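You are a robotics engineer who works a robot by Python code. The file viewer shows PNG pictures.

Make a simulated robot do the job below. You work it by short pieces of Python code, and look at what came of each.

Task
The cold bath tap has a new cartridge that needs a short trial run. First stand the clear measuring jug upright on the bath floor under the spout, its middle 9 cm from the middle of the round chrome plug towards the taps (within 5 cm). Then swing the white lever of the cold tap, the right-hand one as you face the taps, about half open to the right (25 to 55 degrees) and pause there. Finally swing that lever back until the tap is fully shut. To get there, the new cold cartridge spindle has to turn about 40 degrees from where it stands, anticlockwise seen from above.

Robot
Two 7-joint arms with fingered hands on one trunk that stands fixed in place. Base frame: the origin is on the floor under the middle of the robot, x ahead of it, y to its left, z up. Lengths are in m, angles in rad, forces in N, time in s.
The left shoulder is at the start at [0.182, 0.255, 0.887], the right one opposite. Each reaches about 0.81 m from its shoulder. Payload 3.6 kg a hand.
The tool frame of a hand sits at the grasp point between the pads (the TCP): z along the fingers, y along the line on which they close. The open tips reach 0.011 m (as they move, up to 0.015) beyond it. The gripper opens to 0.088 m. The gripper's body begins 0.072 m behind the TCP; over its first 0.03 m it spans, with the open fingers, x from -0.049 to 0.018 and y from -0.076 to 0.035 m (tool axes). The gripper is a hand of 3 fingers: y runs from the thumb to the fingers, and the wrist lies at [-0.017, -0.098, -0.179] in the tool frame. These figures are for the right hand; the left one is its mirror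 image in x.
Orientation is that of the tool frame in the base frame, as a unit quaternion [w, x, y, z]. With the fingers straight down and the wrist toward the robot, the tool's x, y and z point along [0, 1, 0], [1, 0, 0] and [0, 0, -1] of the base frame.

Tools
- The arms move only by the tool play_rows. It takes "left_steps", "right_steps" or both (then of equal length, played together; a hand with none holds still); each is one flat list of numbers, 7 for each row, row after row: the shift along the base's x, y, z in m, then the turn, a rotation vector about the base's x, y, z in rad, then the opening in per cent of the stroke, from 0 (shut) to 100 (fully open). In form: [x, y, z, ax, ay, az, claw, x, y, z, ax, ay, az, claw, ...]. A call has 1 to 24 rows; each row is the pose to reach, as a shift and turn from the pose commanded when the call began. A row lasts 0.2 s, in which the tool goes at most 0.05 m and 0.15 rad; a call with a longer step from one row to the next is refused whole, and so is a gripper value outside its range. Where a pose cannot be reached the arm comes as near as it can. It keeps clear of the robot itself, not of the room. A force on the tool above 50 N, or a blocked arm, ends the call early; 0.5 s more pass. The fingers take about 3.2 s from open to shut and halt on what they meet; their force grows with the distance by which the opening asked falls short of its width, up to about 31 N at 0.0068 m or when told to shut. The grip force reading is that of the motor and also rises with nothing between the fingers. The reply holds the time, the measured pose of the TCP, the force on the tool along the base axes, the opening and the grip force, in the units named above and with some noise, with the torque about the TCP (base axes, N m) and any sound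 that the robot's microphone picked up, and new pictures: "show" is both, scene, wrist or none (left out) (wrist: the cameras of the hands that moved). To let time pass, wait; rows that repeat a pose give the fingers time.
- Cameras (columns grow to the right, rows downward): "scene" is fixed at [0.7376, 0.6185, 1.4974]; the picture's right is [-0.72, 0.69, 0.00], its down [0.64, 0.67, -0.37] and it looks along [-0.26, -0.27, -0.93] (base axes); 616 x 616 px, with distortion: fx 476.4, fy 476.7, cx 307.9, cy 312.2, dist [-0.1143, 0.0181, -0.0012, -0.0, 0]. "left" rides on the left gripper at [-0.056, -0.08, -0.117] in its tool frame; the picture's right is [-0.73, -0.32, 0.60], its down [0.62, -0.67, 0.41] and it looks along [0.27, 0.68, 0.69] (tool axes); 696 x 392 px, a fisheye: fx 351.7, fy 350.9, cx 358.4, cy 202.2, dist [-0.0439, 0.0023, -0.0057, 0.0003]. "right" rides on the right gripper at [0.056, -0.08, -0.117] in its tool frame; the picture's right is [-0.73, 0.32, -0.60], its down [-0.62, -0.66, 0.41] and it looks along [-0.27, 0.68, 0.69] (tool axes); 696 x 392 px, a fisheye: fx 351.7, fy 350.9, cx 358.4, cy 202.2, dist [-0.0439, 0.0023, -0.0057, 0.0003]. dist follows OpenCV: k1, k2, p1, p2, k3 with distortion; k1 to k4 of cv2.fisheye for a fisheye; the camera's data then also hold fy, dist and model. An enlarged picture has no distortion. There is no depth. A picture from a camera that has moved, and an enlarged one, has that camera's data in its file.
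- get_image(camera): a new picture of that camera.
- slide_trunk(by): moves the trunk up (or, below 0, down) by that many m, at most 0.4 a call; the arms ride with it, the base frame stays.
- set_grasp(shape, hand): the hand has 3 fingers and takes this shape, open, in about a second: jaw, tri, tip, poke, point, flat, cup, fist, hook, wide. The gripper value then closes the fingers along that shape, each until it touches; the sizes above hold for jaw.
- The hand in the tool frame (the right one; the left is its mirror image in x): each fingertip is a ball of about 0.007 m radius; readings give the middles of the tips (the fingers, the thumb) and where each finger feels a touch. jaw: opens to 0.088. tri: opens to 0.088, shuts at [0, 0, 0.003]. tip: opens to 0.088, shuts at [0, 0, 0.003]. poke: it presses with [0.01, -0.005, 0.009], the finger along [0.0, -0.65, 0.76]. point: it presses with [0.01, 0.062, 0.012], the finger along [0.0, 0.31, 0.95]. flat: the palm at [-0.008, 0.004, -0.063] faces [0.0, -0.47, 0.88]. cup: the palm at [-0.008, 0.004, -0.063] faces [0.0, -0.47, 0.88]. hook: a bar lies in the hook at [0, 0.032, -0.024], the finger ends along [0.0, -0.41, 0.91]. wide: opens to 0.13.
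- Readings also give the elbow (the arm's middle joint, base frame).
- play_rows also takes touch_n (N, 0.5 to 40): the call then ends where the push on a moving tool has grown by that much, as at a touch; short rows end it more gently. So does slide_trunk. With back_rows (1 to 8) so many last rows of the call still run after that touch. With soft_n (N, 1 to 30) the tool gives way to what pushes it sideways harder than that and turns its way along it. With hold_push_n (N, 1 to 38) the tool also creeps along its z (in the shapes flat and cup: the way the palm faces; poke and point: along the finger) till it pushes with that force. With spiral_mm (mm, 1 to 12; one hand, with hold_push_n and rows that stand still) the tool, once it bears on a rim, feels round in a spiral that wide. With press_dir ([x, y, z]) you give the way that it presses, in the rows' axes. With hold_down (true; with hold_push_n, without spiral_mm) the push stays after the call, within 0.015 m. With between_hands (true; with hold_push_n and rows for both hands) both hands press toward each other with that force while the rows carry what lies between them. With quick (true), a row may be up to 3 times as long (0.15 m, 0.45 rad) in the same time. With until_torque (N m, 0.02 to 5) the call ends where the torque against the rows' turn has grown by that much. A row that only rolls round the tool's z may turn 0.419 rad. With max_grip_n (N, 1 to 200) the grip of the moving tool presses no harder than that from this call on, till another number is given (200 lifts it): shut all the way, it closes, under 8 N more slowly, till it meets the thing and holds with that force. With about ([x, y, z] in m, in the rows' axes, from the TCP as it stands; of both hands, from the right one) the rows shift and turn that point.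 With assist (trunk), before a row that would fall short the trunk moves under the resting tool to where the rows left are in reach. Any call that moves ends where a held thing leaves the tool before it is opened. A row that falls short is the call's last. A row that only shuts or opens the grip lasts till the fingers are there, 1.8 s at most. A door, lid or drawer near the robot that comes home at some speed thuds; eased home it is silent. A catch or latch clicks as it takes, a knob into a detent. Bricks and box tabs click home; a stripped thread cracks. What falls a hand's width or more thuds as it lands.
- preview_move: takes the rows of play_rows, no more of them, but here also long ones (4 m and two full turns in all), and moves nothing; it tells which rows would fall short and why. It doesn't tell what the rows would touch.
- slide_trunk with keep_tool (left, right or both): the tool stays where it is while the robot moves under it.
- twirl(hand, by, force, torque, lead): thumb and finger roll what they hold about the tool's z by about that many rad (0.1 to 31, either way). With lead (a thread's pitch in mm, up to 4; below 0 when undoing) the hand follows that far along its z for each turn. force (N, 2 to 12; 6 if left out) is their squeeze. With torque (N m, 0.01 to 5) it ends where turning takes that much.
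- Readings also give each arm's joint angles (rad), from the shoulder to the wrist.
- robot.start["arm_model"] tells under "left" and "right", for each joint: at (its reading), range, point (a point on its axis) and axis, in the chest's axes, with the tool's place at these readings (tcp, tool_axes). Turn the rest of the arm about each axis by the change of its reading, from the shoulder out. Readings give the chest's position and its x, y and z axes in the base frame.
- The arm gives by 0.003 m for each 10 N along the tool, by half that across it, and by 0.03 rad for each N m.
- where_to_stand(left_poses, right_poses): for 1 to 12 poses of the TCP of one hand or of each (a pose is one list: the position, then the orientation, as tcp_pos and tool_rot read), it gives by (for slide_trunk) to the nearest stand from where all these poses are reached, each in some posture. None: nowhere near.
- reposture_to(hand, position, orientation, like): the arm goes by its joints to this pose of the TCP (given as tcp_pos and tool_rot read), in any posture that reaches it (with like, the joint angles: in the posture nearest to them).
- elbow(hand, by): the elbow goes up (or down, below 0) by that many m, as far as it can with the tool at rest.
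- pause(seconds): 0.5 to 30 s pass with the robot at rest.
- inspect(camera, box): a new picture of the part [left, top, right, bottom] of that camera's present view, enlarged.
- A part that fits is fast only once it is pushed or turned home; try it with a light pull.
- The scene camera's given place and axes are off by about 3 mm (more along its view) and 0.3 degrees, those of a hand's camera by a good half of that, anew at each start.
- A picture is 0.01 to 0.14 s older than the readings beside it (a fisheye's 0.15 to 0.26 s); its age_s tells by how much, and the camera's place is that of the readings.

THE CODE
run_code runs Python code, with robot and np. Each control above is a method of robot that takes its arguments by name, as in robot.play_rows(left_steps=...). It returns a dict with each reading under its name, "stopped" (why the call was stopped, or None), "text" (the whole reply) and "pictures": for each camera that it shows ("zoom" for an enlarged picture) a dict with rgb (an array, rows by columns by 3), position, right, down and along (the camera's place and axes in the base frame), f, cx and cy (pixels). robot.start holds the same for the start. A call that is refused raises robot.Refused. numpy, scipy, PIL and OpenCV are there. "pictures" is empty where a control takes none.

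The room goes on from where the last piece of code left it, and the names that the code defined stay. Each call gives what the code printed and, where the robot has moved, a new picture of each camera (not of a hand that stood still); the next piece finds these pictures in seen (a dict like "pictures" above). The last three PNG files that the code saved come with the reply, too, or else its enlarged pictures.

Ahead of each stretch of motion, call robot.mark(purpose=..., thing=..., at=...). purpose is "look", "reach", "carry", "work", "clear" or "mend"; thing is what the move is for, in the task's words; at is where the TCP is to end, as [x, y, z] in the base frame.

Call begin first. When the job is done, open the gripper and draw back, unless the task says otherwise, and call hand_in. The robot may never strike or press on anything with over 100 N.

Request:
begin()

```text
The code runs in /workdir/runs/start0.
t: 0.0
left_tcp_pos: [0.3234, 0.4639, 0.882]
left_tool_rot: [0.001, 0.707, 0.707, -0.002]
left_ft_force: [0.8, -0.1, 0.1]
left_moment: [0.02, -0.02, -0.02]
left_width: 0.0878
left_finger_force: 0.1
left_shape: jaw
left_fingertips: [[-0.0099, 0.0502, 0.0027], [0.0103, 0.0508, 0.0033], [-0.0002, -0.0508, 0.0015]]
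left_joint angles: [-0.253, 1.117, 1.894, 2.342, 1.887, -2.018, 0.374]
left_elbow: [0.103, 0.5462, 0.8059]
right_tcp_pos: [0.4094, 0.0488, 0.8909]
right_tool_rot: [0.0, 0.707, 0.707, -0.002]
right_ft_force: [-0.2, 0.5, -0.1]
right_moment: [0.01, 0.05, 0.0]
right_width: 0.0876
right_finger_force: 0.0
right_shape: jaw
right_fingertips: [[0.0095, 0.0513, 0.0021], [-0.0103, 0.0509, 0.0038], [0.0, -0.0508, 0.0007]]
right_joint angles: [2.454, -0.044, -1.185, 2.047, -1.58, 2.012, -1.094]
right_elbow: [0.457, -0.2125, 1.0292]
trunk travel left (down, up): [-0.037, 0.72]
chest position: [0.1677, 0.0019, 0.8944]
chest axes: [[0.9039, -0.0003, -0.4278], [-0.0004, 1.0, -0.0015], [0.4278, 0.0016, 0.9039]]
at 0 s; pictures: scene, right, left
```

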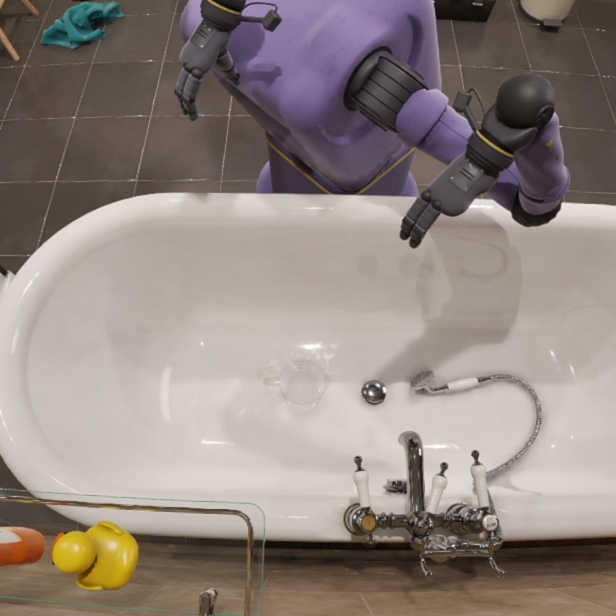

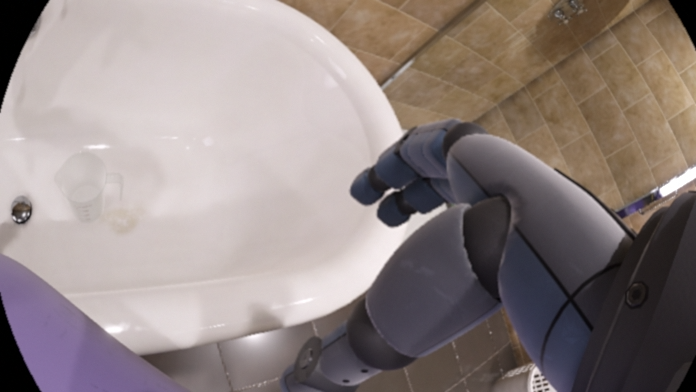

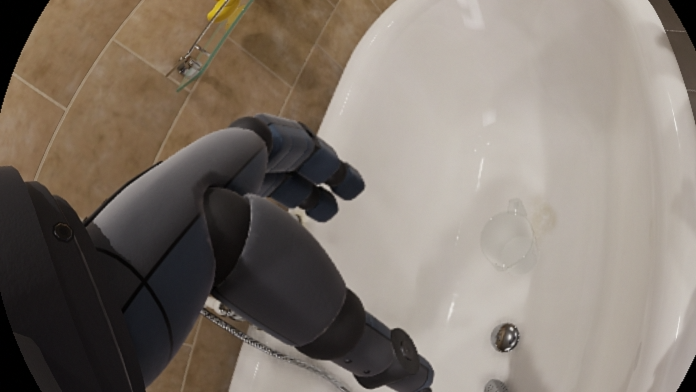

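```python
import numpy as np, cv2
from PIL import Image
s=robot.start
print(s.keys())
for k,p in s['pictures'].items():
    print(k,{a:(b if a!='rgb' else b.shape) for a,b in p.items()})
print(s['arm_model'])
z=robot.inspect(camera='scene',box=[320,410,520,610])
print(z['text'])
Z1=z['pictures']['zoom']
print({a:(b if a!='rgb' else b.shape) for a,b in Z1.items()})
z=robot.inspect(camera='scene',box=[245,310,405,470])
Z2=z['pictures']['zoom']
```

```text
dict_keys(['stopped', 'text', 't', 'left_tcp_pos', 'left_tool_rot', 'left_ft_force', 'left_moment', 'left_width', 'left_finger_force', 'left_shape', 'left_fingertips', 'left_joint angles', 'left_elbow', 'right_tcp_pos', 'right_tool_rot', 'right_ft_force', 'right_moment', 'right_width', 'right_finger_force', 'right_shape', 'right_fingertips', 'right_joint angles', 'right_elbow', 'trunk travel left (down, up)', 'chest position', 'chest axes', 'pictures', 'arm_model'])
scene {'position': array([0.7376, 0.6185, 1.4974]), 'right': array([-0.7213,  0.6927,  0.    ]), 'down': array([ 0.643 ,  0.6695, -0.3719]), 'along': array([-0.2576, -0.2682, -0.9283]), 'f': 476.4, 'cx': 307.9, 'cy': 312.2, 'fy': 476.7, 'dist': array([-0.1143,  0.0181, -0.0012, -0.    ,  0.    ]), 'model': 'radial', 'age_s': 0.03, 'rgb': (616, 616, 3)}
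right {'position': array([0.3308, 0.1057, 1.0084]), 'right': array([ 0.3176, -0.7342,  0.6001]), 'down': array([-0.6652, -0.6235, -0.4108]), 'along': array([ 0.6758, -0.2687, -0.6864]), 'f': 351.7, 'cx': 358.4, 'cy': 202.2, 'fy': 350.9, 'dist': array([-0.0439,  0.0023, -0.0057,  0.0003]), 'model': 'fisheye', 'age_s': 0.191, 'rgb': (392, 696, 3)}
left {'position': array([0.2435, 0.4065, 0.9982]), 'right': array([-0.3187, -0.7359, -0.5974]), 'down': array([-0.6654,  0.6225, -0.4119]), 'along': array([ 0.675 ,  0.2663, -0.6881]), 'f': 351.7, 'cx': 358.4, 'cy': 202.2, 'fy': 350.9, 'dist': array([-0.0439,  0.0023, -0.0057,  0.0003]), 'model': 'fisheye', 'age_s': 0.179, 'rgb': (392, 696, 3)}
{'left': {'at': [-0.25272, 1.11753, 1.89438, 2.34136, 1.88618, -2.01778, 0.3728], 'range': [[-1.15192, 2.96706], [-0.40143, 2.56563], [-2.56563, 2.56563], [0.03491, 2.51327], [-2.86234, 2.86234], [-2.00713, 2.00713], [-3.00197, 3.00197]], 'point': [[0.0158, 0.1852, 0.0001], [0.0157, 0.2532, 0.0001], [0.0056, 0.3374, -0.0395], [-0.0209, 0.546, -0.1055], [-0.0248, 0.5428, -0.009], [-0.0239, 0.4782, 0.1759], [0.0249, 0.4783, 0.1505]], 'axis': [[0.0007, -1.0, -0.0014], [0.9693, 0.001, -0.2458], [0.1082, -0.8996, 0.4232], [0.9892, 0.1398, 0.0442], [-0.0044, 0.3297, -0.9441], [-0.1675, -0.931, -0.3243], [-0.8871, -0.0012, 0.4616]], 'slides': [False, False, False, False, False, False, False], 'tcp': [0.1414, 0.4618, 0.0565], 'tool_axes': [[-0.0007, 1.0, 0.0013], [0.9025, 0.0, 0.4306], [0.4306, 0.0015, -0.9025]]}, 'right': {'at': [2.45306, -0.04398, -1.18508, 2.0464, -1.5797, 2.01236, -1.09362], 'range': [[-1.15192, 2.96706], [-0.40143, 2.56563], [-2.56563, 2.56563], [0.03491, 2.51327], [-2.86234, 2.86234], [-2.00713, 2.00713], [-3.00197, 3.00197]], 'point': [[0.016, -0.1879, -0.0005], [0.0161, -0.256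, -0.0006], [0.0752, -0.2519, 0.0719], [0.2038, -0.2155, 0.2471], [0.1632, -0.1281, 0.2542], [0.0513, 0.0291, 0.2209], [0.1001, 0.0292, 0.1955]], 'axis': [[0.0007, -1.0, -0.0014], [0.7749, 0.0014, -0.632], [0.6314, 0.0432, 0.7742], [-0.7073, -0.3771, 0.5979], [-0.5717, 0.8027, -0.1701], [-0.4094, -0.4587, -0.7886], [0.8871, 0.0016, -0.4615]], 'slides': [False, False, False, False, False, False, False], 'tcp': [0.2166, 0.0462, 0.1016], 'tool_axes': [[-0.0011, 1.0, 0.0014], [0.9025, 0.0004, 0.4308], [0.4308, 0.0017, -0.9025]]}}
2.77 times; it has an f, cx and cy of its own
{'position': array([0.7376, 0.6185, 1.4974]), 'right': array([-0.7213,  0.6927,  0.    ]), 'down': array([ 0.643 ,  0.6695, -0.3719]), 'along': array([-0.2576, -0.2682, -0.9283]), 'f': 1318.5, 'cx': -24.9, 'cy': -272.2, 'age_s': 0.03, 'rgb': (616, 616, 3)}
at 0 s; pictures: 002_zoom.png, 003_zoom.png
```

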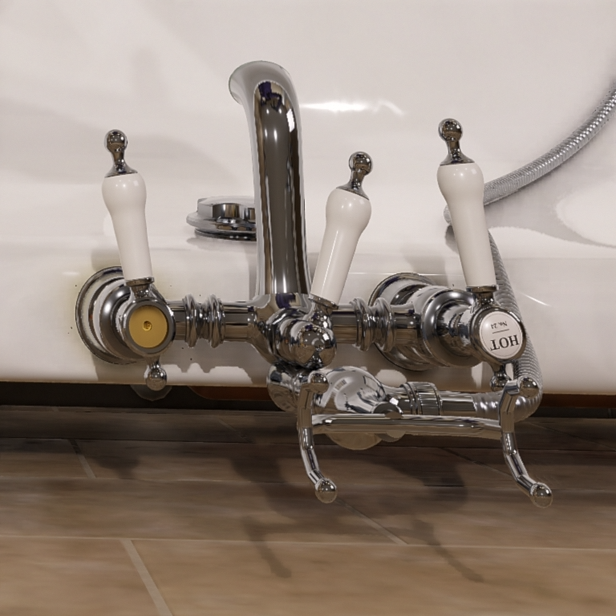

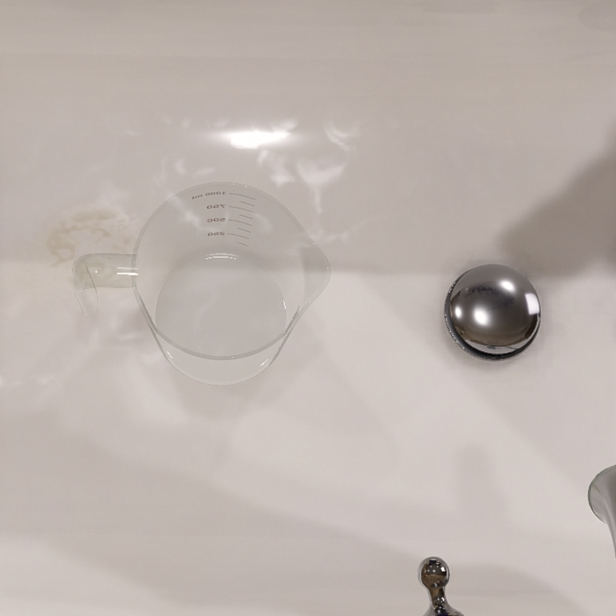

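```python
from scipy.spatial.transform import Rotation as Rot
def ray(p,u,v):
    f=p['f']; fy=p.get('fy',f)
    m=p.get('model',None)
    K=np.array([[f,0,p['cx']],[0,fy,p['cy']],[0,0,1.]])
    pt=np.array([[[u,v]]],float)
    if m=='fisheye':
        q=cv2.fisheye.undistortPoints(pt,K,np.array(p['dist'],float))[0,0]
    elif m=='radial':
        q=cv2.undistortPointsIter(pt,K,np.array(p['dist'],float),None,None,(3,100,1e-9))[0,0]
    else:
        q=np.array([(u-p['cx'])/f,(v-p['cy'])/fy])
    d=q[0]*np.array(p['right'])+q[1]*np.array(p['down'])+np.array(p['along'])
    return np.array(p['position']),d/np.linalg.norm(d)
def proj(p,X):
    X=np.atleast_2d(np.array(X,float))-p['position']
    c=np.stack([X@p['right'],X@p['down'],X@p['along']],1)
    f=p['f']; fy=p.get('fy',f); m=p.get('model',None)
    K=np.array([[f,0,p['cx']],[0,fy,p['cy']],[0,0,1.]])
    if m=='fisheye':
        return cv2.fisheye.projectPoints(c[None],np.zeros(3),np.zeros(3),K,np.array(p['dist'],float))[0][0]
    if m=='radial':
        return cv2.projectPoints(c,np.zeros(3),np.zeros(3),K,np.array(p['dist'],float))[0][:,0]
    return np.stack([f*c[:,0]/c[:,2]+p['cx'],fy*c[:,1]/c[:,2]+p['cy']],1)
def tri(*rs):
    A=np.zeros((3,3));b=np.zeros(3)
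    for o,d in rs:
        M=np.eye(3)-np.outer(d,d);A+=M;b+=M@o
    X=np.linalg.solve(A,b)
    return X,[round(float(np.linalg.norm(np.cross(X-o,d))),4) for o,d in rs]
def atz(r,z):
    o,d=r; return o+d*(z-o[2])/d[2]
np.set_printoptions(precision=4,suppress=True)
ZL=robot.inspect(camera='left',box=[430,185,610,365])['pictures']['zoom']
ZR=robot.inspect(camera='right',box=[0,130,160,250])['pictures']['zoom']
for Z in (ZL,ZR): print({a:(b if a!='rgb' else b.shape) for a,b in Z.items()})
```

```text
{'position': array([0.2435, 0.4065, 0.9982]), 'right': array([-0.3187, -0.7359, -0.5974]), 'down': array([-0.6654,  0.6225, -0.4119]), 'along': array([ 0.675 ,  0.2663, -0.6881]), 'f': 852.7, 'cx': -176.5, 'cy': 91.3, 'age_s': 0.179, 'rgb': (696, 696, 3)}
{'position': array([0.3308, 0.1057, 1.0084]), 'right': array([ 0.3176, -0.7342,  0.6001]), 'down': array([-0.6652, -0.6235, -0.4108]), 'along': array([ 0.6758, -0.2687, -0.6864]), 'f': 531.4, 'cx': 1038.4, 'cy': 384.9, 'age_s': 0.191, 'rgb': (696, 696, 3)}
at 0 s; pictures: 004_zoom.png, 005_zoom.png
```

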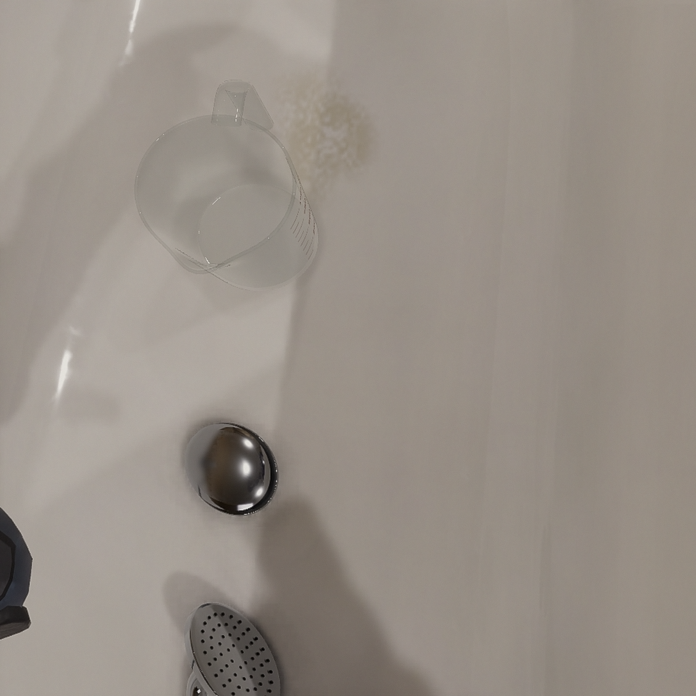

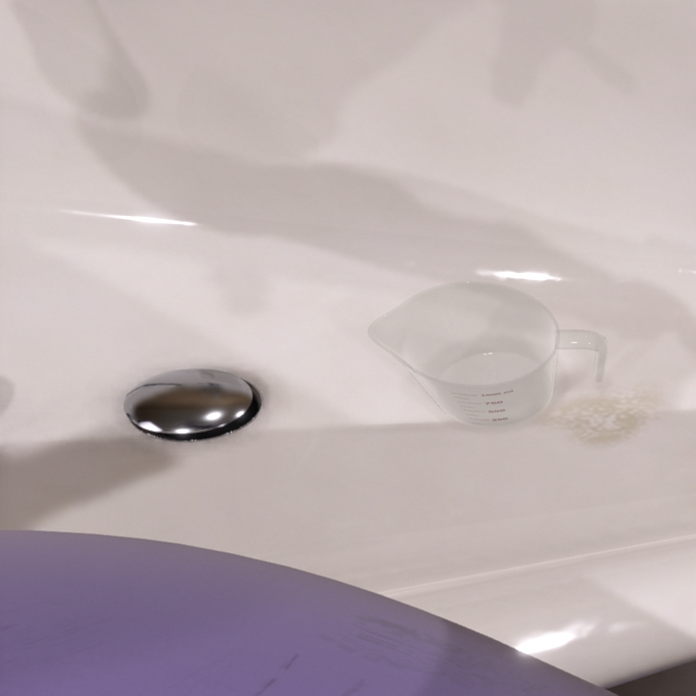

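```python
print('plug',tri(ray(Z2,494,310),ray(ZL,228,467),ray(ZR,189,402)))
print('plug base',tri(ray(Z2,492,313),ray(ZL,234,470),ray(ZR,196,408)))
print('jug lip',tri(ray(Z2,331,267),ray(ZL,189,271),ray(ZR,368,331)))
print('handle root',tri(ray(Z2,135,270),ray(ZL,228,118),ray(ZR,558,335)))
print('base centre',tri(ray(Z2,221,319),ray(ZL,258,237),ray(ZR,493,390)))
Z3=robot.inspect(camera='scene',box=[250,335,345,430])['pictures']['zoom']
Z4=robot.inspect(camera='scene',box=[320,450,420,550])['pictures']['zoom']
def enh(Z,name,lo=1,hi=99.5):
    a=Z['rgb'].astype(float); g=a.mean(2)
    bg=cv2.GaussianBlur(g,(0,0),12)
    o=np.clip(128+(g-bg)*7,0,255).astype(np.uint8)
    Image.fromarray(o).resize((o.shape[1]*3//2,o.shape[0]*3//2)).save(name)
    return o
Image.fromarray(Z4['rgb']).save('z4.png')
Image.fromarray(Z3['rgb']).save('z3.png')
enh(Z3,'z3e.png');
```

```text
plug (array([0.4049, 0.5412, 0.1898]), [0.0015, 0.0005, 0.002])
plug base (array([0.4041, 0.5409, 0.1759]), [0.0015, 0.0006, 0.0017])
jug lip (array([0.4988, 0.4565, 0.3305]), [0.0015, 0.0039, 0.0029])
handle root (array([0.5908, 0.365 , 0.3218]), [0.0015, 0.0025, 0.0022])
base centre (array([0.551 , 0.4064, 0.18  ]), [0.0031, 0.0018, 0.0038])
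at 0 s; pictures: z4.png, z3.png, z3e.png
```

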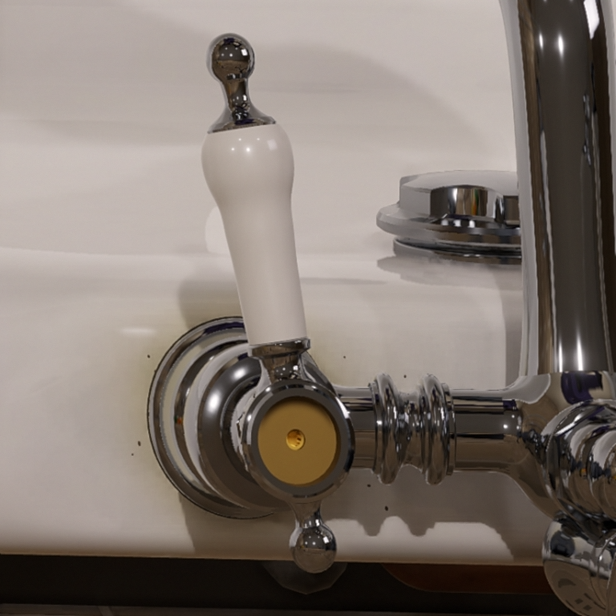

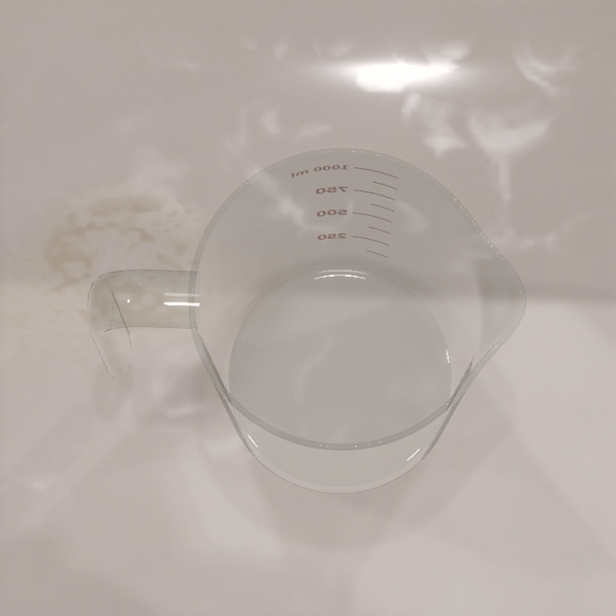

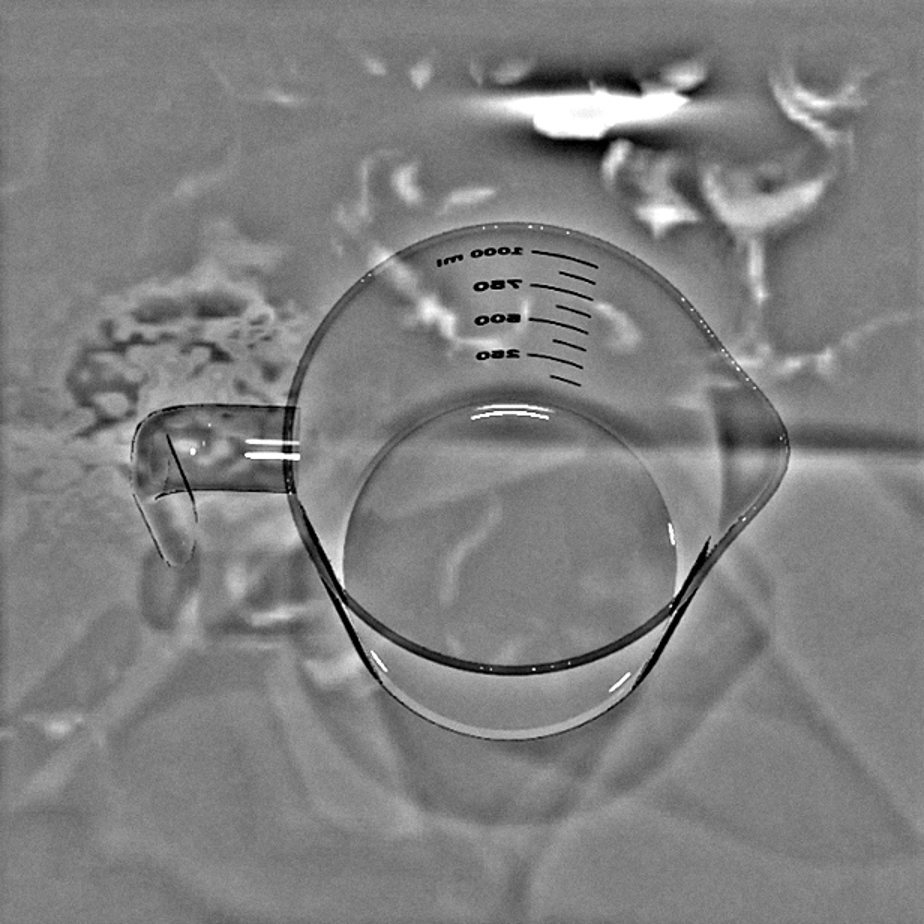

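```python
from scipy.optimize import least_squares
ZL2=robot.inspect(camera='left',box=[465,190,555,280])['pictures']['zoom']
ZR2=robot.inspect(camera='right',box=[45,145,130,230])['pictures']['zoom']
Z5=robot.inspect(camera='scene',box=[345,500,390,545])['pictures']['zoom']
enh(ZL2,'l2e.png');enh(ZR2,'r2e.png');Image.fromarray(Z5['rgb']).save('z5.png')
```

```text
at 0 s; pictures: l2e.png, r2e.png, z5.png
```

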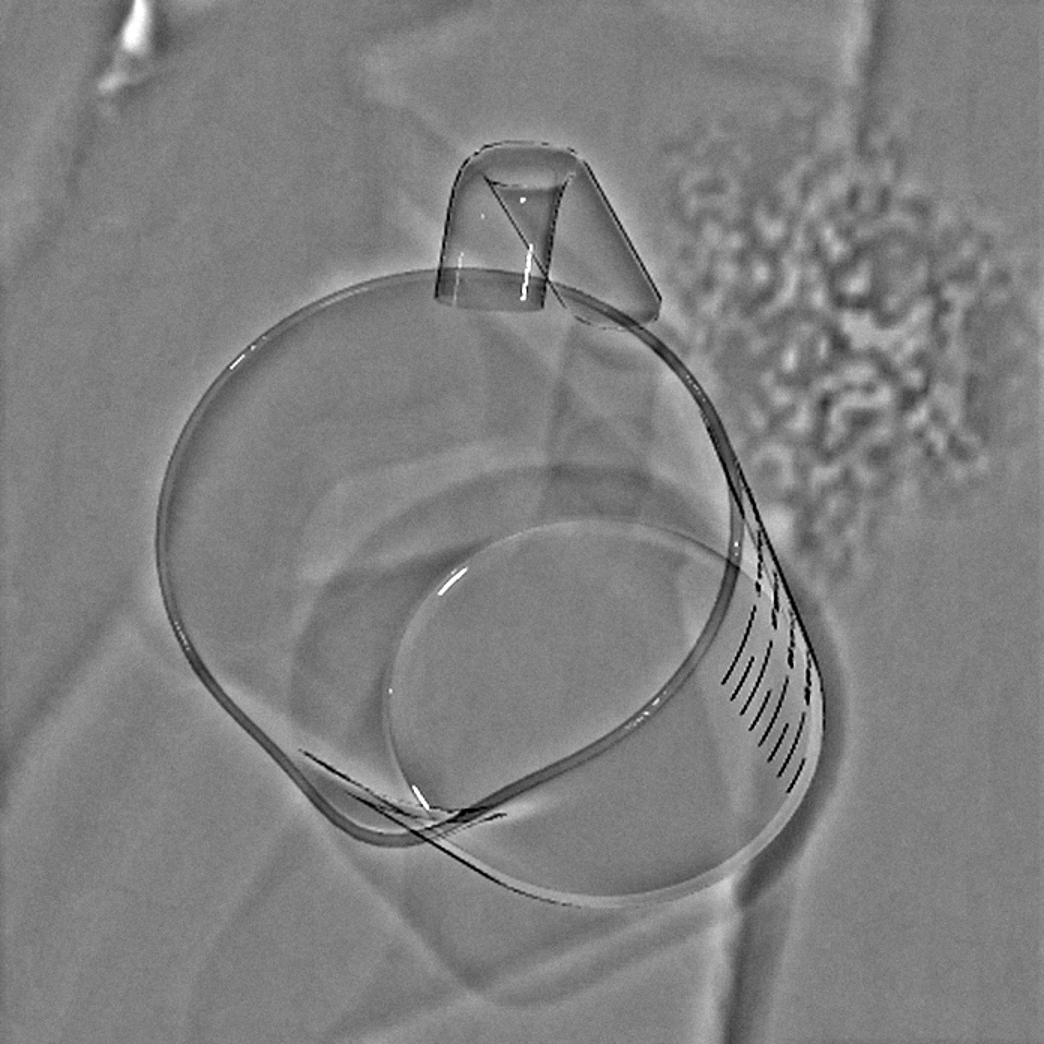

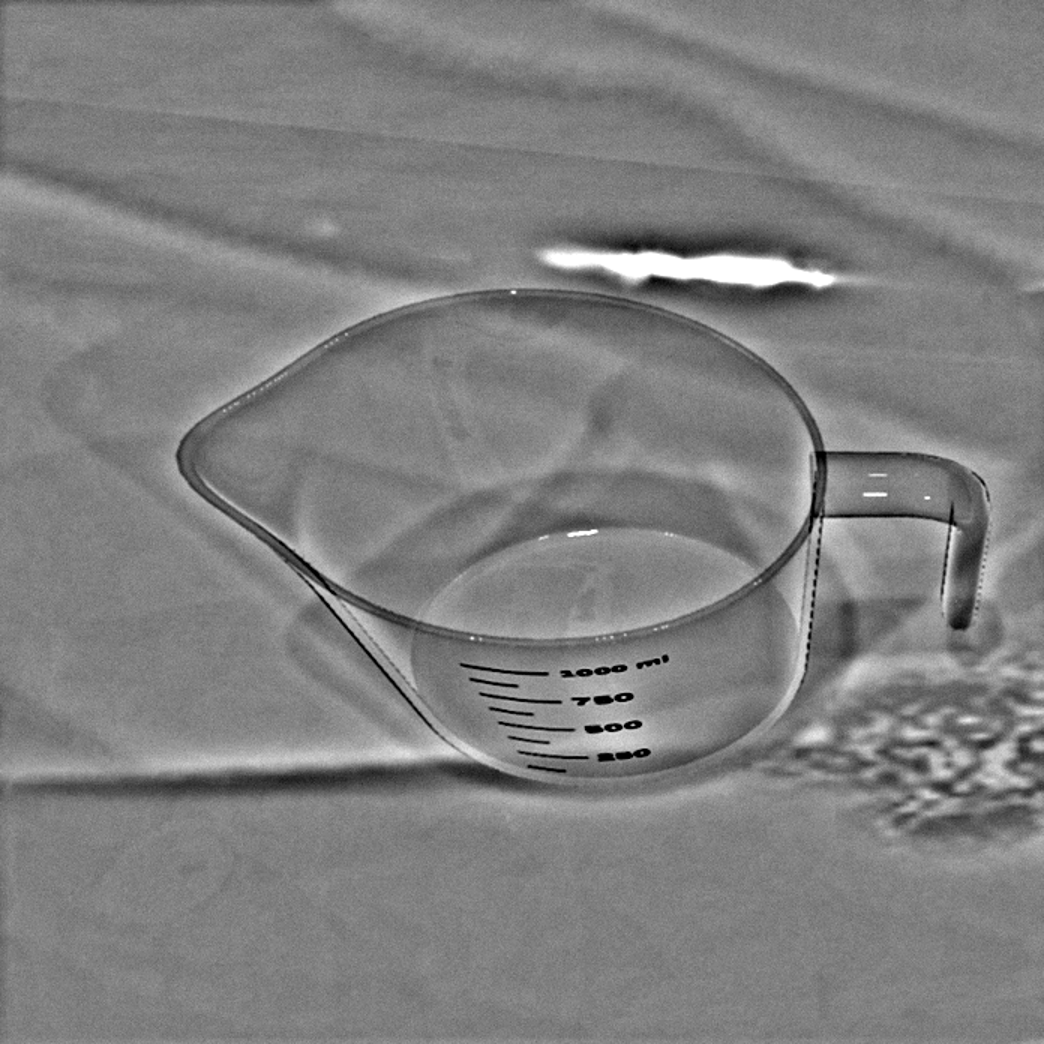

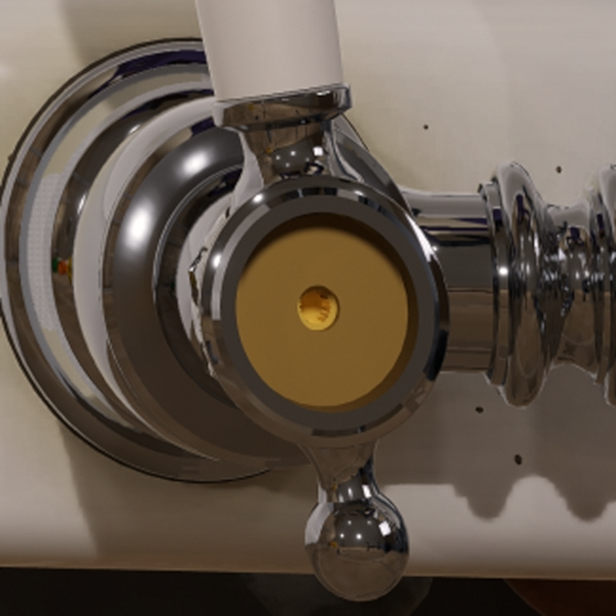

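```python
rimS=[(510,226),(400,252),(330,315),(293,400),(294,490),(330,575),(400,640),(510,670),(600,655),(670,608),(620,255),(680,300)]
rimL=[(470,274),(350,290),(240,360),(175,460),(161,560),(185,650),(600,305),(690,385),(735,500),(720,610),(660,700)]
rimR=[(520,292),(400,312),(650,305),(760,365),(818,450),(800,540),(720,605),(600,637),(480,637),(390,615)]
baseS=[(510,740),(420,715),(600,715),(380,680)]
baseL=[(600,908),(520,892),(700,888),(780,830),(822,740)]
baseR=[(600,787),(500,770),(700,772),(780,725)]
def fitc(sets,x0):
    rays=[ray(Z,u/1.5,v/1.5) for Z,pts in sets for u,v in pts]
    f=lambda x:[np.linalg.norm(atz(r,x[2])[:2]-x[:2])-x[3] for r in rays]
    r=least_squares(f,x0);return r.x,np.abs(r.fun).max()
print(fitc([(Z3,rimS),(ZL2,rimL),(ZR2,rimR)],[.55,.4,.33,.06]))
print(fitc([(Z3,rimS),(ZL2,rimL)],[.55,.4,.33,.06]))
print(fitc([(ZR2,rimR),(ZL2,rimL)],[.55,.4,.33,.06]))
print(fitc([(Z3,baseS),(ZL2,baseL),(ZR2,baseR)],[.55,.4,.18,.05]))
print('handle corner',tri(ray(Z3,140/1.5,450/1.5),ray(ZL2,520/1.5,150/1.5),ray(ZR2,975/1.5,490/1.5)))
print('handle bottom',tri(ray(Z3,178/1.5,535/1.5),ray(ZL2,612/1.5,315/1.5),ray(ZR2,960/1.5,610/1.5)))
S0=robot.start['pictures']['scene'];L0=robot.start['pictures']['left'];R0=robot.start['pictures']['right']
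for z in (0.55,0.6,0.65,0.7,0.75):
    print(z,'near rim out',atz(ray(S0,200,194),z),atz(ray(S0,400,197),z),'far',atz(ray(S0,300,540),z),'cold',atz(ray(Z4,297,440),z),'tip',atz(ray(Z4,231,58),z),'hot',atz(ray(Z1,499,334),z))
ZL3=robot.inspect(camera='left',box=[180,180,390,390])['pictures']['zoom']
```

```text
(array([0.5498, 0.4063, 0.326 , 0.0587]), np.float64(0.0020612547927678845))
(array([0.5504, 0.4059, 0.3254, 0.0587]), np.float64(0.00180172921577465))
(array([0.5487, 0.4068, 0.3271, 0.0586]), np.float64(0.0011325284419583526))
(array([0.5524, 0.4051, 0.1826, 0.0504]), np.float64(0.0006953375803723794))
handle corner (array([0.6187, 0.3381, 0.3108]), [0.003, 0.0015, 0.0017])
handle bottom (array([0.6183, 0.3401, 0.2142]), [0.0023, 0.0013, 0.0014])
0.55 near rim out [ 0.4499 -0.0567  0.55  ] [0.1093 0.2833 0.55  ] far [0.7981 0.6605 0.55  ] cold [0.6855 0.7276 0.55  ] tip [0.617  0.6327 0.55  ] hot [0.5234 0.8899 0.55  ]
0.6 near rim out [ 0.4651 -0.021   0.6   ] [0.1424 0.301  0.6   ] far [0.7949 0.6583 0.6   ] cold [0.6883 0.7218 0.6   ] tip [0.6234 0.632  0.6   ] hot [0.5347 0.8755 0.6   ]
0.65 near rim out [0.4803 0.0146 0.65  ] [0.1756 0.3187 0.65  ] far [0.7917 0.6561 0.65  ] cold [0.691  0.7161 0.65  ] tip [0.6297 0.6312 0.65  ] hot [0.546  0.8612 0.65  ]
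0.7 near rim out [0.4955 0.0502 0.7   ] [0.2088 0.3364 0.7   ] far [0.7885 0.6539 0.7   ] cold [0.6937 0.7103 0.7   ] tip [0.6361 0.6305 0.7   ] hot [0.5573 0.8469 0.7   ]
0.75 near rim out [0.5107 0.0859 0.75  ] [0.2419 0.3541 0.75  ] far [0.7853 0.6516 0.75  ] cold [0.6965 0.7046 0.75  ] tip [0.6425 0.6297 0.75  ] hot [0.5686 0.8326 0.75  ]
at 0 s; pictures: 011_zoom.png
```

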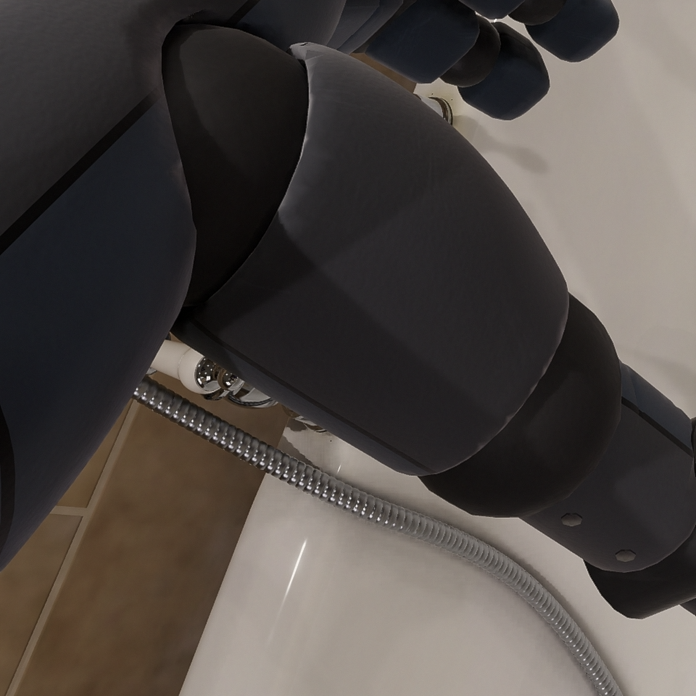

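```python
print('hot ball',tri(ray(Z1,451,130),ray(ZL3,231,381)),tri(ray(Z1,457,165),ray(ZL3,207,375)))
print('shelf corner',tri(ray(S0,263,506),ray(L0,178,90)))
n=np.array([1,1,0])/2**.5; uu=np.array([-1,1,0])/2**.5; ez=np.array([0,0,1.])
def nuz(X): X=np.array(X); return np.array([X@n,X@uu,X[2]])
def W(a,b,c): return a*n+b*uu+c*ez
def Q(q): return Rot.from_quat([q[1],q[2],q[3],q[0]])
def toq(R): q=R.as_quat(); return [float(q[3]),float(q[0]),float(q[1]),float(q[2])]
AM=robot.start['arm_model']['left']
def fk(q,st):
    R=np.eye(3);t=np.zeros(3);pts=[]
    for i in range(7):
        p=np.array(AM['point'][i]);a=np.array(AM['axis'][i]);a=a/np.linalg.norm(a)
        pts.append(R@p+t)
        Ri=Rot.from_rotvec(a*(q[i]-AM['at'][i])).as_matrix()
        t=t+R@(p-Ri@p);R=R@Ri
    C=np.array(st['chest axes']).T;c=np.array(st['chest position'])
    return C@(R@np.array(AM['tcp'])+t)+c, C@R@np.array(AM['tool_axes']).T, [C@p+c for p in pts]
st=robot.start
p,Rm,pts=fk(st['left_joint angles'],st);print(p,Rm,np.array(pts))
Rdown=Rot.from_matrix(np.array([[0,1,0],[1,0,0],[0,0,-1.]]).T)
JC=np.array([0.5505,0.4059,0.326])
Rg=Rot.from_rotvec(-uu*np.radians(3))*Rot.from_rotvec(ez*np.pi/4)*Rdown
G=JC-n*0.056-ez*0.022
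print(G,Rg.as_matrix())
p0=np.array(st['left_tcp_pos']);r0=Q(st['left_tool_rot'])
row=lambda P,R,g:list(P-p0)+list((R*r0.inv()).as_rotvec())+[g]
PL=np.array([0.4045,0.541,0.18]);TG=PL+0.09*n
G2=G+np.r_[(TG-JC)[:2],0]
r=robot.preview_move(left_steps=[float(x) for x in row(G+ez*.1,Rg,50)+row(G,Rg,50)+row(G2,Rg,0)])
print(r)
```

```text
hot ball (array([0.5016, 0.7549, 0.733 ]), [0.0002, 0.0002]) (array([0.5138, 0.7691, 0.7351]), [0.0007, 0.0007])
shelf corner (array([0.7712, 0.6079, 0.9177]), [0.0215, 0.0215])
[0.3194 0.4635 0.884 ] [[-0.0007  1.      0.0019]
 [ 1.      0.0007 -0.001 ]
 [-0.001   0.0019 -1.    ]] [[0.182  0.1871 0.8875]
 [0.1818 0.2551 0.8874]
 [0.1557 0.3392 0.8558]
 [0.1033 0.5477 0.8071]
 [0.1412 0.5446 0.8959]
 [0.2212 0.4803 1.0627]
 [0.2544 0.4803 1.0188]]
[0.5109 0.3663 0.304 ] [[-0.7071  0.7061  0.037 ]
 [ 0.7071  0.7061  0.037 ]
 [-0.      0.0523 -0.9986]]
{'stopped': None, 'text': 'left hand would fall short: row 1, 2, 3 (row 1: joint 4 at its end (1 is at the shoulder); short by 0.456 m and 0.698 rad; another posture of the arm reaches the last pose; with assist the robot looks for a place from which the rows are in reach)\nleft fingertips at the last pose, as now bent (base frame): [[0.471, 0.594, 0.305], [0.456, 0.608, 0.305], [0.391, 0.529, 0.301]]', 'left hand would fall short': 'row 1, 2, 3 (row 1: joint 4 at its end (1 is at the shoulder); short by 0.456 m and 0.698 rad; another posture of the arm reaches the last pose; with assist the robot looks for a place from which the rows are in reach)', 'left fingertips at the last pose, as now bent (base frame)': [[0.471, 0.594, 0.305], [0.456, 0.608, 0.305], [0.391, 0.529, 0.301]], 'pictures': {}}
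at 0 s; pictures: scene
```

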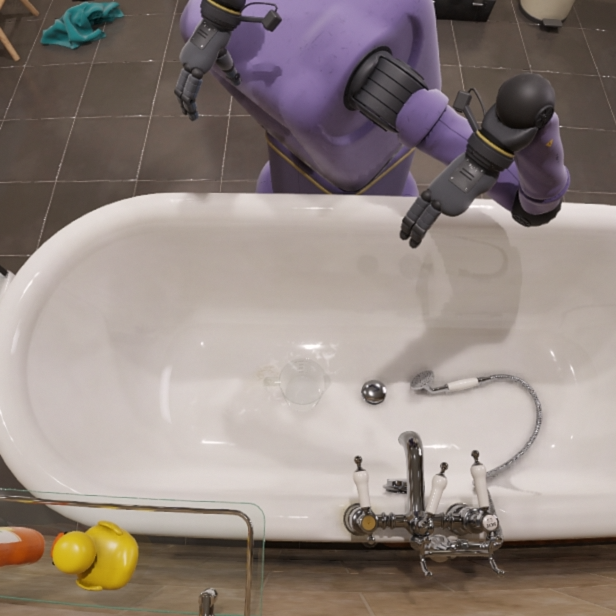

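```python
from scipy.interpolate import CubicSpline, PchipInterpolator
from scipy.spatial.transform import Slerp
lo=np.array(AM['range'])[:,0];hi=np.array(AM['range'])[:,1]
def ik(q,P,R,st,it=30):
    q=np.array(q,float)
    for _ in range(it):
        p,Rm,_p=fk(q,st)
        e=np.r_[P-p,0.3*(R*Rot.from_matrix(Rm).inv()).as_rotvec()]
        if np.linalg.norm(e)<2e-4:break
        J=np.zeros((6,7))
        for i in range(7):
            d=q.copy();d[i]+=1e-4;p2,R2,_p=fk(d,st)
            J[:,i]=np.r_[p2-p,0.3*Rot.from_matrix(R2@np.linalg.inv(Rm)).as_rotvec()]/1e-4
        q=np.clip(q+J.T@np.linalg.solve(J@J.T+1e-4*np.eye(6),e),lo-.012,hi+.012)
    return q,np.linalg.norm(e)
def bez(ps,ts):
    ps=np.array(ps);out=[]
    for t in ts:
        a=ps.copy()
        while len(a)>1:a=a[:-1]*(1-t)+a[1:]*t
        out.append(a[0])
    return np.array(out)
def resample(path,N,ease=True):
    d=np.r_[0,np.cumsum(np.linalg.norm(np.diff(path,axis=0),axis=1))]
    t=np.arange(1,N+1)/N
    s=(0.5*t+0.5*(3*t**2-2*t**3)) if ease else t
    return np.stack([np.interp(s*d[-1],d,path[:,k]) for k in range(3)],1),s
def rows(Ps,Rs,gs,p0,r0):
    o=[]
    for P,R,g in zip(Ps,Rs,gs): o+=list(P-p0)+list((R*r0.inv()).as_rotvec())+[g]
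    return [float(x) for x in o]
camT=r0.inv().apply(L0['position']-p0);camA={k:r0.inv().apply(L0[k]) for k in('right','down','along')}
def camat(P,R):
    c=dict(L0);c['position']=P+R.apply(camT)
    for k in camA:c[k]=R.apply(camA[k])
    return c
def sim(Ps,Rs,st,show=None):
    q=st['left_joint angles']
    for i,(P,R) in enumerate(zip(Ps,Rs)):
        q,e=ik(q,P,R,st);pts=fk(q,st)[2]
        print(i,np.round(nuz(P),3),np.round(q,2),'elb',np.round(nuz(pts[3]),3),round(e,3),'' if show is None else proj(camat(P,R),show).round().tolist())
    return q
HUB=atz(ray(Z4,297,440),0.745);TIP=atz(ray(Z4,231,58),0.733)
print(nuz(HUB),nuz(TIP),nuz(atz(ray(Z1,499,334),0.748)),[nuz(atz(ray(Z1,255,85),z)) for z in(.6,.65,.7)])
path=bez([p0,[0.52,0.50,0.90],[0.60,0.45,0.75],[0.52,0.38,0.58],G+ez*0.09],np.linspace(0,1,200))
Ps,s=resample(path,20)
Rs=Slerp([0,1],Rot.concatenate([r0,Rg]))(s)
qh=sim(Ps,Rs,st,[HUB,TIP])
print(robot.preview_move(left_steps=rows(Ps,Rs,100-45*s,p0,r0))['text'])
```

```text
[0.9909 0.0063 0.745 ] [ 0.8982 -0.0073  0.733 ] [0.9909 0.1874 0.748 ] [array([0.8502, 0.0988, 0.6   ]), array([0.8563, 0.0886, 0.65  ]), array([0.8623, 0.0784, 0.7   ])]
0 [0.572 0.089 0.883] [-0.28  1.15  1.84  2.32  1.82 -1.96  0.39] elb [0.467 0.313 0.815] 0.0 [[237.0, 197.0], [276.0, 194.0]]
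1 [0.59  0.075 0.883] [-0.3   1.19  1.79  2.3   1.76 -1.91  0.41] elb [0.474 0.31  0.825] 0.0 [[242.0, 199.0], [283.0, 198.0]]
2 [0.611 0.058 0.88 ] [-0.33  1.23  1.73  2.28  1.68 -1.85  0.44] elb [0.483 0.307 0.835] 0.0 [[247.0, 202.0], [290.0, 204.0]]
3 [0.633 0.039 0.874] [-0.37  1.27  1.66  2.26  1.6  -1.77  0.48] elb [0.492 0.303 0.846] 0.0 [[249.0, 206.0], [294.0, 211.0]]
4 [0.654 0.017 0.861] [-0.41  1.32  1.59  2.24  1.52 -1.68  0.54] elb [0.502 0.297 0.856] 0.0 [[248.0, 211.0], [293.0, 219.0]]
5 [ 0.672 -0.006  0.842] [-0.46  1.36  1.5   2.23  1.43 -1.59  0.61] elb [0.51  0.291 0.864] 0.0 [[239.0, 214.0], [285.0, 227.0]]
6 [ 0.685 -0.028  0.815] [-0.52  1.4   1.42  2.23  1.33 -1.5   0.71] elb [0.518 0.285 0.87 ] 0.0 [[224.0, 214.0], [268.0, 231.0]]
7 [ 0.692 -0.047  0.782] [-0.58  1.44  1.33  2.25  1.21 -1.41  0.84] elb [0.525 0.278 0.875] 0.0 [[202.0, 208.0], [241.0, 229.0]]
8 [ 0.692 -0.063  0.745] [-0.65  1.48  1.25  2.27  1.09 -1.34  0.99] elb [0.533 0.271 0.879] 0.0 [[177.0, 196.0], [208.0, 219.0]]
9 [ 0.688 -0.075  0.707] [-0.72  1.52  1.16  2.3   0.95 -1.28  1.16] elb [0.541 0.262 0.881] 0.0 [[152.0, 177.0], [173.0, 201.0]]
10 [ 0.681 -0.084  0.669] [-0.8   1.58  1.07  2.31  0.8  -1.24  1.35] elb [0.552 0.25  0.884] 0.0 [[129.0, 155.0], [140.0, 178.0]]
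11 [ 0.672 -0.091  0.63 ] [-0.88  1.65  0.99  2.31  0.66 -1.23  1.55] elb [0.565 0.233 0.884] 0.0 [[109.0, 130.0], [112.0, 150.0]]
12 [ 0.663 -0.095  0.593] [-0.97  1.74  0.93  2.29  0.53 -1.22  1.74] elb [0.578 0.212 0.882] 0.0 [[93.0, 105.0], [88.0, 121.0]]
13 [ 0.653 -0.098  0.557] [-1.07  1.83  0.88  2.25  0.43 -1.24  1.92] elb [0.591 0.188 0.876] 0.0 [[81.0, 80.0], [70.0, 93.0]]
14 [ 0.644 -0.1    0.523] [-1.16  1.93  0.86  2.2   0.35 -1.26  2.09] elb [0.601 0.162 0.864] 0.0 [[72.0, 56.0], [57.0, 67.0]]
15 [ 0.636 -0.101  0.491] [-1.16  2.05  0.73  2.14  0.31 -1.26  2.28] elb [0.612 0.127 0.861] 0.0 [[65.0, 35.0], [47.0, 43.0]]
16 [ 0.63  -0.101  0.461] [-1.16  2.2   0.6   2.07  0.31 -1.24  2.48] elb [0.619 0.085 0.857] 0.0 [[60.0, 16.0], [40.0, 22.0]]
17 [ 0.625 -0.102  0.435] [-1.16  2.36  0.47  2.    0.33 -1.21  2.69] elb [0.62  0.038 0.854] 0.002 [[56.0, -1.0], [34.0, 5.0]]
18 [ 0.622 -0.102  0.412] [-1.16  2.53  0.35  1.93  0.36 -1.16  2.88] elb [ 0.614 -0.011  0.852] 0.008 [[53.0, -14.0], [30.0, -9.0]]
19 [ 0.62  -0.102  0.394] [-1.16  2.58  0.32  1.87  0.38 -1.14  2.96] elb [ 0.611 -0.025  0.851] 0.037 [[51.0, -24.0], [28.0, -19.0]]
left hand would fall short: row 20 (row 20: joint 1, 2 at its end (1 is at the shoulder); short by 0.017 m and 0.017 rad; another posture of the arm reaches the last pose; with assist the robot looks for a place from which the rows are in reach)
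left fingertips at the last pose, as now bent (base frame): [[0.553, 0.395, 0.395], [0.539, 0.409, 0.395], [0.474, 0.33, 0.391]]
at 0 s; pictures: scene
```

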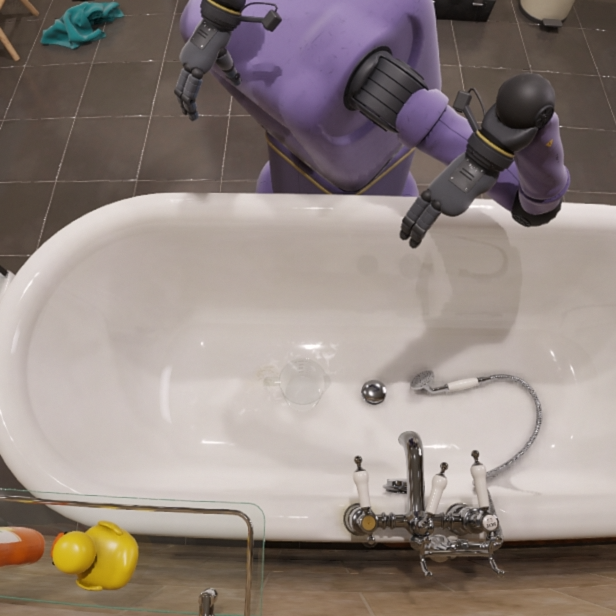

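```python
def segd(a,b):
    # distance of a segment to the near rim tube (n=.35,z=.575,r=.04), minus r
    t=np.linspace(0,1,20)[:,None];X=a*(1-t)+b*t
    return float(np.min(np.hypot(X@n-.35,X[:,2]-.575))-.04)
def sols(P,R,st,N=150,seed=0):
    rg=np.random.default_rng(seed);out=[]
    for _ in range(N):
        q,e=ik(rg.uniform(lo,hi),P,R,st,40)
        if e<1e-3: out.append(q)
    return sorted(out,key=lambda q:(q[5]>0,q[1]>1.57,q[2]))
import time;t0=time.time()
for name,P in(('G',G),('G2',G2)):
    print(name);last=None
    for q in sols(P,Rg,st,60):
        if last is not None and np.abs(q-last).max()<.15: continue
        last=q;pts=fk(q,st)[2]
        print(np.round(q,2),np.round(nuz(pts[3]),3),round(segd(pts[1],pts[3]),3),round(segd(pts[3],pts[5]),3))
print(time.time()-t0)
```

```text
G
[ 1.56  0.56 -2.58  1.51  0.3  -1.07  2.85] [ 0.583 -0.008  0.748] 0.22 0.143
[ 0.79  0.8  -1.29  1.51 -0.08 -1.15  2.08] [0.516 0.134 0.667] 0.144 0.125
[ 0.66  0.76 -1.09  1.51 -0.14 -1.14  1.96] [0.495 0.144 0.653] 0.122 0.112
[ 0.55  0.71 -0.92  1.51 -0.19 -1.13  1.86] [0.474 0.151 0.64 ] 0.1 0.096
[ 0.25  0.03  0.11  1.51 -0.51 -0.83  0.95] [0.298 0.082 0.576] 0.012 -0.019
[ 1.56  0.56 -2.58  1.51 -2.84  1.07 -0.29] [ 0.583 -0.008  0.748] 0.22 0.143
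[ 0.34  0.5  -0.48  1.51  2.81  1.05 -1.61] [0.407 0.151 0.606] 0.025 0.025
[ 1.56 -0.32  2.58  1.51 -2.62  0.63  0.88] [ 0.436 -0.192  0.735] 0.142 0.088
G2
[ 1.43  0.99 -2.58  1.36 -0.2  -0.77  3.01] [0.587 0.13  0.766] 0.23 0.203
[ 0.07  0.81 -0.22  1.36 -0.13 -0.58  1.53] [0.429 0.247 0.673] 0.086 0.084
[ 0.15  0.27  0.49  1.36  0.12 -0.58  0.41] [0.336 0.163 0.596] -0.015 -0.026
[ 0.21  0.18  0.61  1.36  0.16 -0.59  0.21] [0.328 0.137 0.586] -0.016 -0.034
[ 0.55 -0.09  1.2   1.36  0.23 -0.69 -0.59] [0.341 0.018 0.577] -0.031 -0.035
5.024433612823486
at 0 s; pictures: none, as the robot has not moved
```

```python
H=G+ez*0.10
q0=np.array(st['left_joint angles'])
for seed in ([0.79,0.8,-1.29,1.51,-0.08,-1.15,2.08],[0.3,0.8,-0.6,1.8,-0.08,-1.15,1.7]):
    qH,e=ik(seed,H,Rg,st);print('qH',qH,e)
    for t in np.linspace(0,1,11):
        p,Rm,pts=fk(q0+(qH-q0)*t,st)
        print(round(t,1),np.round(nuz(p),3),'z',np.round(nuz(Rm[:,2]),2),'elb',np.round(nuz(pts[3]),3),'wr',np.round(nuz(pts[6]),3),round(segd(pts[3],pts[5]),3))
```

```text
qH [ 0.8374  0.9996 -1.2369  1.9059  0.0498 -1.3714  1.9883] 1.2595634015702938e-06
0.0 [0.554 0.102 0.884] z [ 0. -0. -1.] elb [0.46  0.314 0.807] wr [0.52  0.16  1.019] 0.217
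0.1 [0.594 0.076 0.852] z [-0.14 -0.09 -0.99] elb [0.471 0.303 0.792] wr [0.569 0.138 0.987] 0.209
0.2 [0.629 0.048 0.809] z [-0.24 -0.15 -0.96] elb [0.481 0.29  0.778] wr [0.61  0.109 0.945] 0.202
0.3 [0.657 0.018 0.758] z [-0.3  -0.19 -0.93] elb [0.491 0.275 0.764] wr [0.641 0.075 0.896] 0.196
0.4 [ 0.674 -0.012  0.701] z [-0.33 -0.19 -0.92] elb [0.501 0.259 0.751] wr [0.659 0.038 0.842] 0.192
0.5 [ 0.682 -0.039  0.642] z [-0.33 -0.18 -0.93] elb [0.509 0.243 0.74 ] wr [0.663 0.001 0.786] 0.189
0.6 [ 0.68  -0.062  0.584] z [-0.29 -0.14 -0.95] elb [0.517 0.226 0.731] wr [ 0.656 -0.034  0.73 ] 0.188
0.7 [ 0.672 -0.08   0.53 ] z [-0.23 -0.08 -0.97] elb [0.524 0.21  0.723] wr [ 0.637 -0.063  0.676] 0.188
0.8 [ 0.658 -0.094  0.482] z [-0.14 -0.04 -0.99] elb [0.53  0.195 0.718] wr [ 0.611 -0.082  0.625] 0.19
0.9 [ 0.641 -0.101  0.44 ] z [-0.04 -0.   -1.  ] elb [0.537 0.181 0.715] wr [ 0.58  -0.09   0.578] 0.165
1.0 [ 0.62  -0.102  0.404] z [ 0.05 -0.   -1.  ] elb [0.543 0.168 0.714] wr [ 0.549 -0.086  0.535] 0.123
qH [ 0.3981  0.7892 -0.6164  1.9061 -0.1111 -1.3602  1.6121] 7.836868076865181e-05
0.0 [0.554 0.102 0.884] z [ 0. -0. -1.] elb [0.46  0.314 0.807] wr [0.52  0.16  1.019] 0.217
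0.1 [0.596 0.088 0.853] z [-0.11 -0.08 -0.99] elb [0.463 0.307 0.791] wr [0.566 0.148 0.988] 0.204
0.2 [0.635 0.074 0.811] z [-0.18 -0.14 -0.97] elb [0.465 0.299 0.775] wr [0.606 0.133 0.947] 0.19
0.3 [0.666 0.06  0.76 ] z [-0.23 -0.18 -0.96] elb [0.467 0.289 0.757] wr [0.638 0.114 0.898] 0.177
0.4 [0.689 0.045 0.702] z [-0.25 -0.18 -0.95] elb [0.468 0.278 0.74 ] wr [0.66  0.09  0.843] 0.163
0.5 [0.701 0.028 0.642] z [-0.25 -0.16 -0.96] elb [0.469 0.265 0.723] wr [0.67  0.062 0.785] 0.15
0.6 [0.702 0.009 0.582] z [-0.22 -0.12 -0.97] elb [0.47  0.252 0.707] wr [0.668 0.032 0.727] 0.138
0.7 [ 0.695 -0.013  0.527] z [-0.18 -0.07 -0.98] elb [0.47  0.237 0.692] wr [0.653 0.    0.672] 0.127
0.8 [ 0.678 -0.039  0.479] z [-0.12 -0.02 -0.99] elb [0.469 0.221 0.678] wr [ 0.628 -0.032  0.62 ] 0.118
0.9 [ 0.654 -0.069  0.437] z [-0.04  0.01 -1.  ] elb [0.468 0.205 0.666] wr [ 0.592 -0.061  0.575] 0.109
1.0 [ 0.62  -0.102  0.404] z [ 0.05 -0.   -1.  ] elb [0.468 0.19  0.655] wr [ 0.549 -0.086  0.535] 0.102
at 0 s; pictures: none, as the robot has not moved
```

```python
qH=[0.8374,0.9996,-1.2369,1.9059,0.0498,-1.3714,1.9883]
H=G+ez*0.08
qH,e=ik(qH,H,Rg,st)
robot.mark(purpose='reach',thing='clear measuring jug',at=[float(x) for x in G])
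r=robot.reposture_to(hand='left',position=[float(x) for x in H],orientation=toq(Rg),like=[float(x) for x in qH])
print(r['text']);st=r
```

```text
t: 6.7
left_tcp_pos: [0.511, 0.3661, 0.384]
left_tool_rot: [0.008, 0.381, 0.924, 0.023]
left_ft_force: [-0.6, -0.4, 0.7]
left_moment: [0.05, -0.02, 0.03]
left_width: 0.0878
left_finger_force: 0.0
left_shape: jaw
left_fingertips: [[-0.0099, 0.0502, 0.0027], [0.0103, 0.0508, 0.0033], [-0.0002, -0.0508, 0.0015]]
left_joint angles: [0.763, 0.96, -1.168, 1.852, 0.007, -1.344, 1.967]
left_elbow: [0.26, 0.4982, 0.6999]
right_tcp_pos: [0.4097, 0.0486, 0.891]
right_tool_rot: [0.0, 0.707, 0.707, -0.002]
right_ft_force: [0.1, -0.8, 0.8]
right_moment: [0.02, 0.01, -0.01]
right_width: 0.0876
right_finger_force: 0.1
right_shape: jaw
right_fingertips: [[0.0095, 0.0513, 0.0021], [-0.0103, 0.0509, 0.0038], [0.0, -0.0508, 0.0007]]
right_joint angles: [2.454, -0.045, -1.185, 2.044, -1.578, 2.014, -1.094]
right_elbow: [0.4561, -0.2129, 1.0313]
trunk travel left (down, up): [-0.037, 0.72]
chest position: [0.1682, 0.0016, 0.8942]
chest axes: [[0.9036, -0.0005, -0.4284], [0.0, 1.0, -0.0012], [0.4284, 0.0011, 0.9036]]
at 7 s; pictures: scene, left
```

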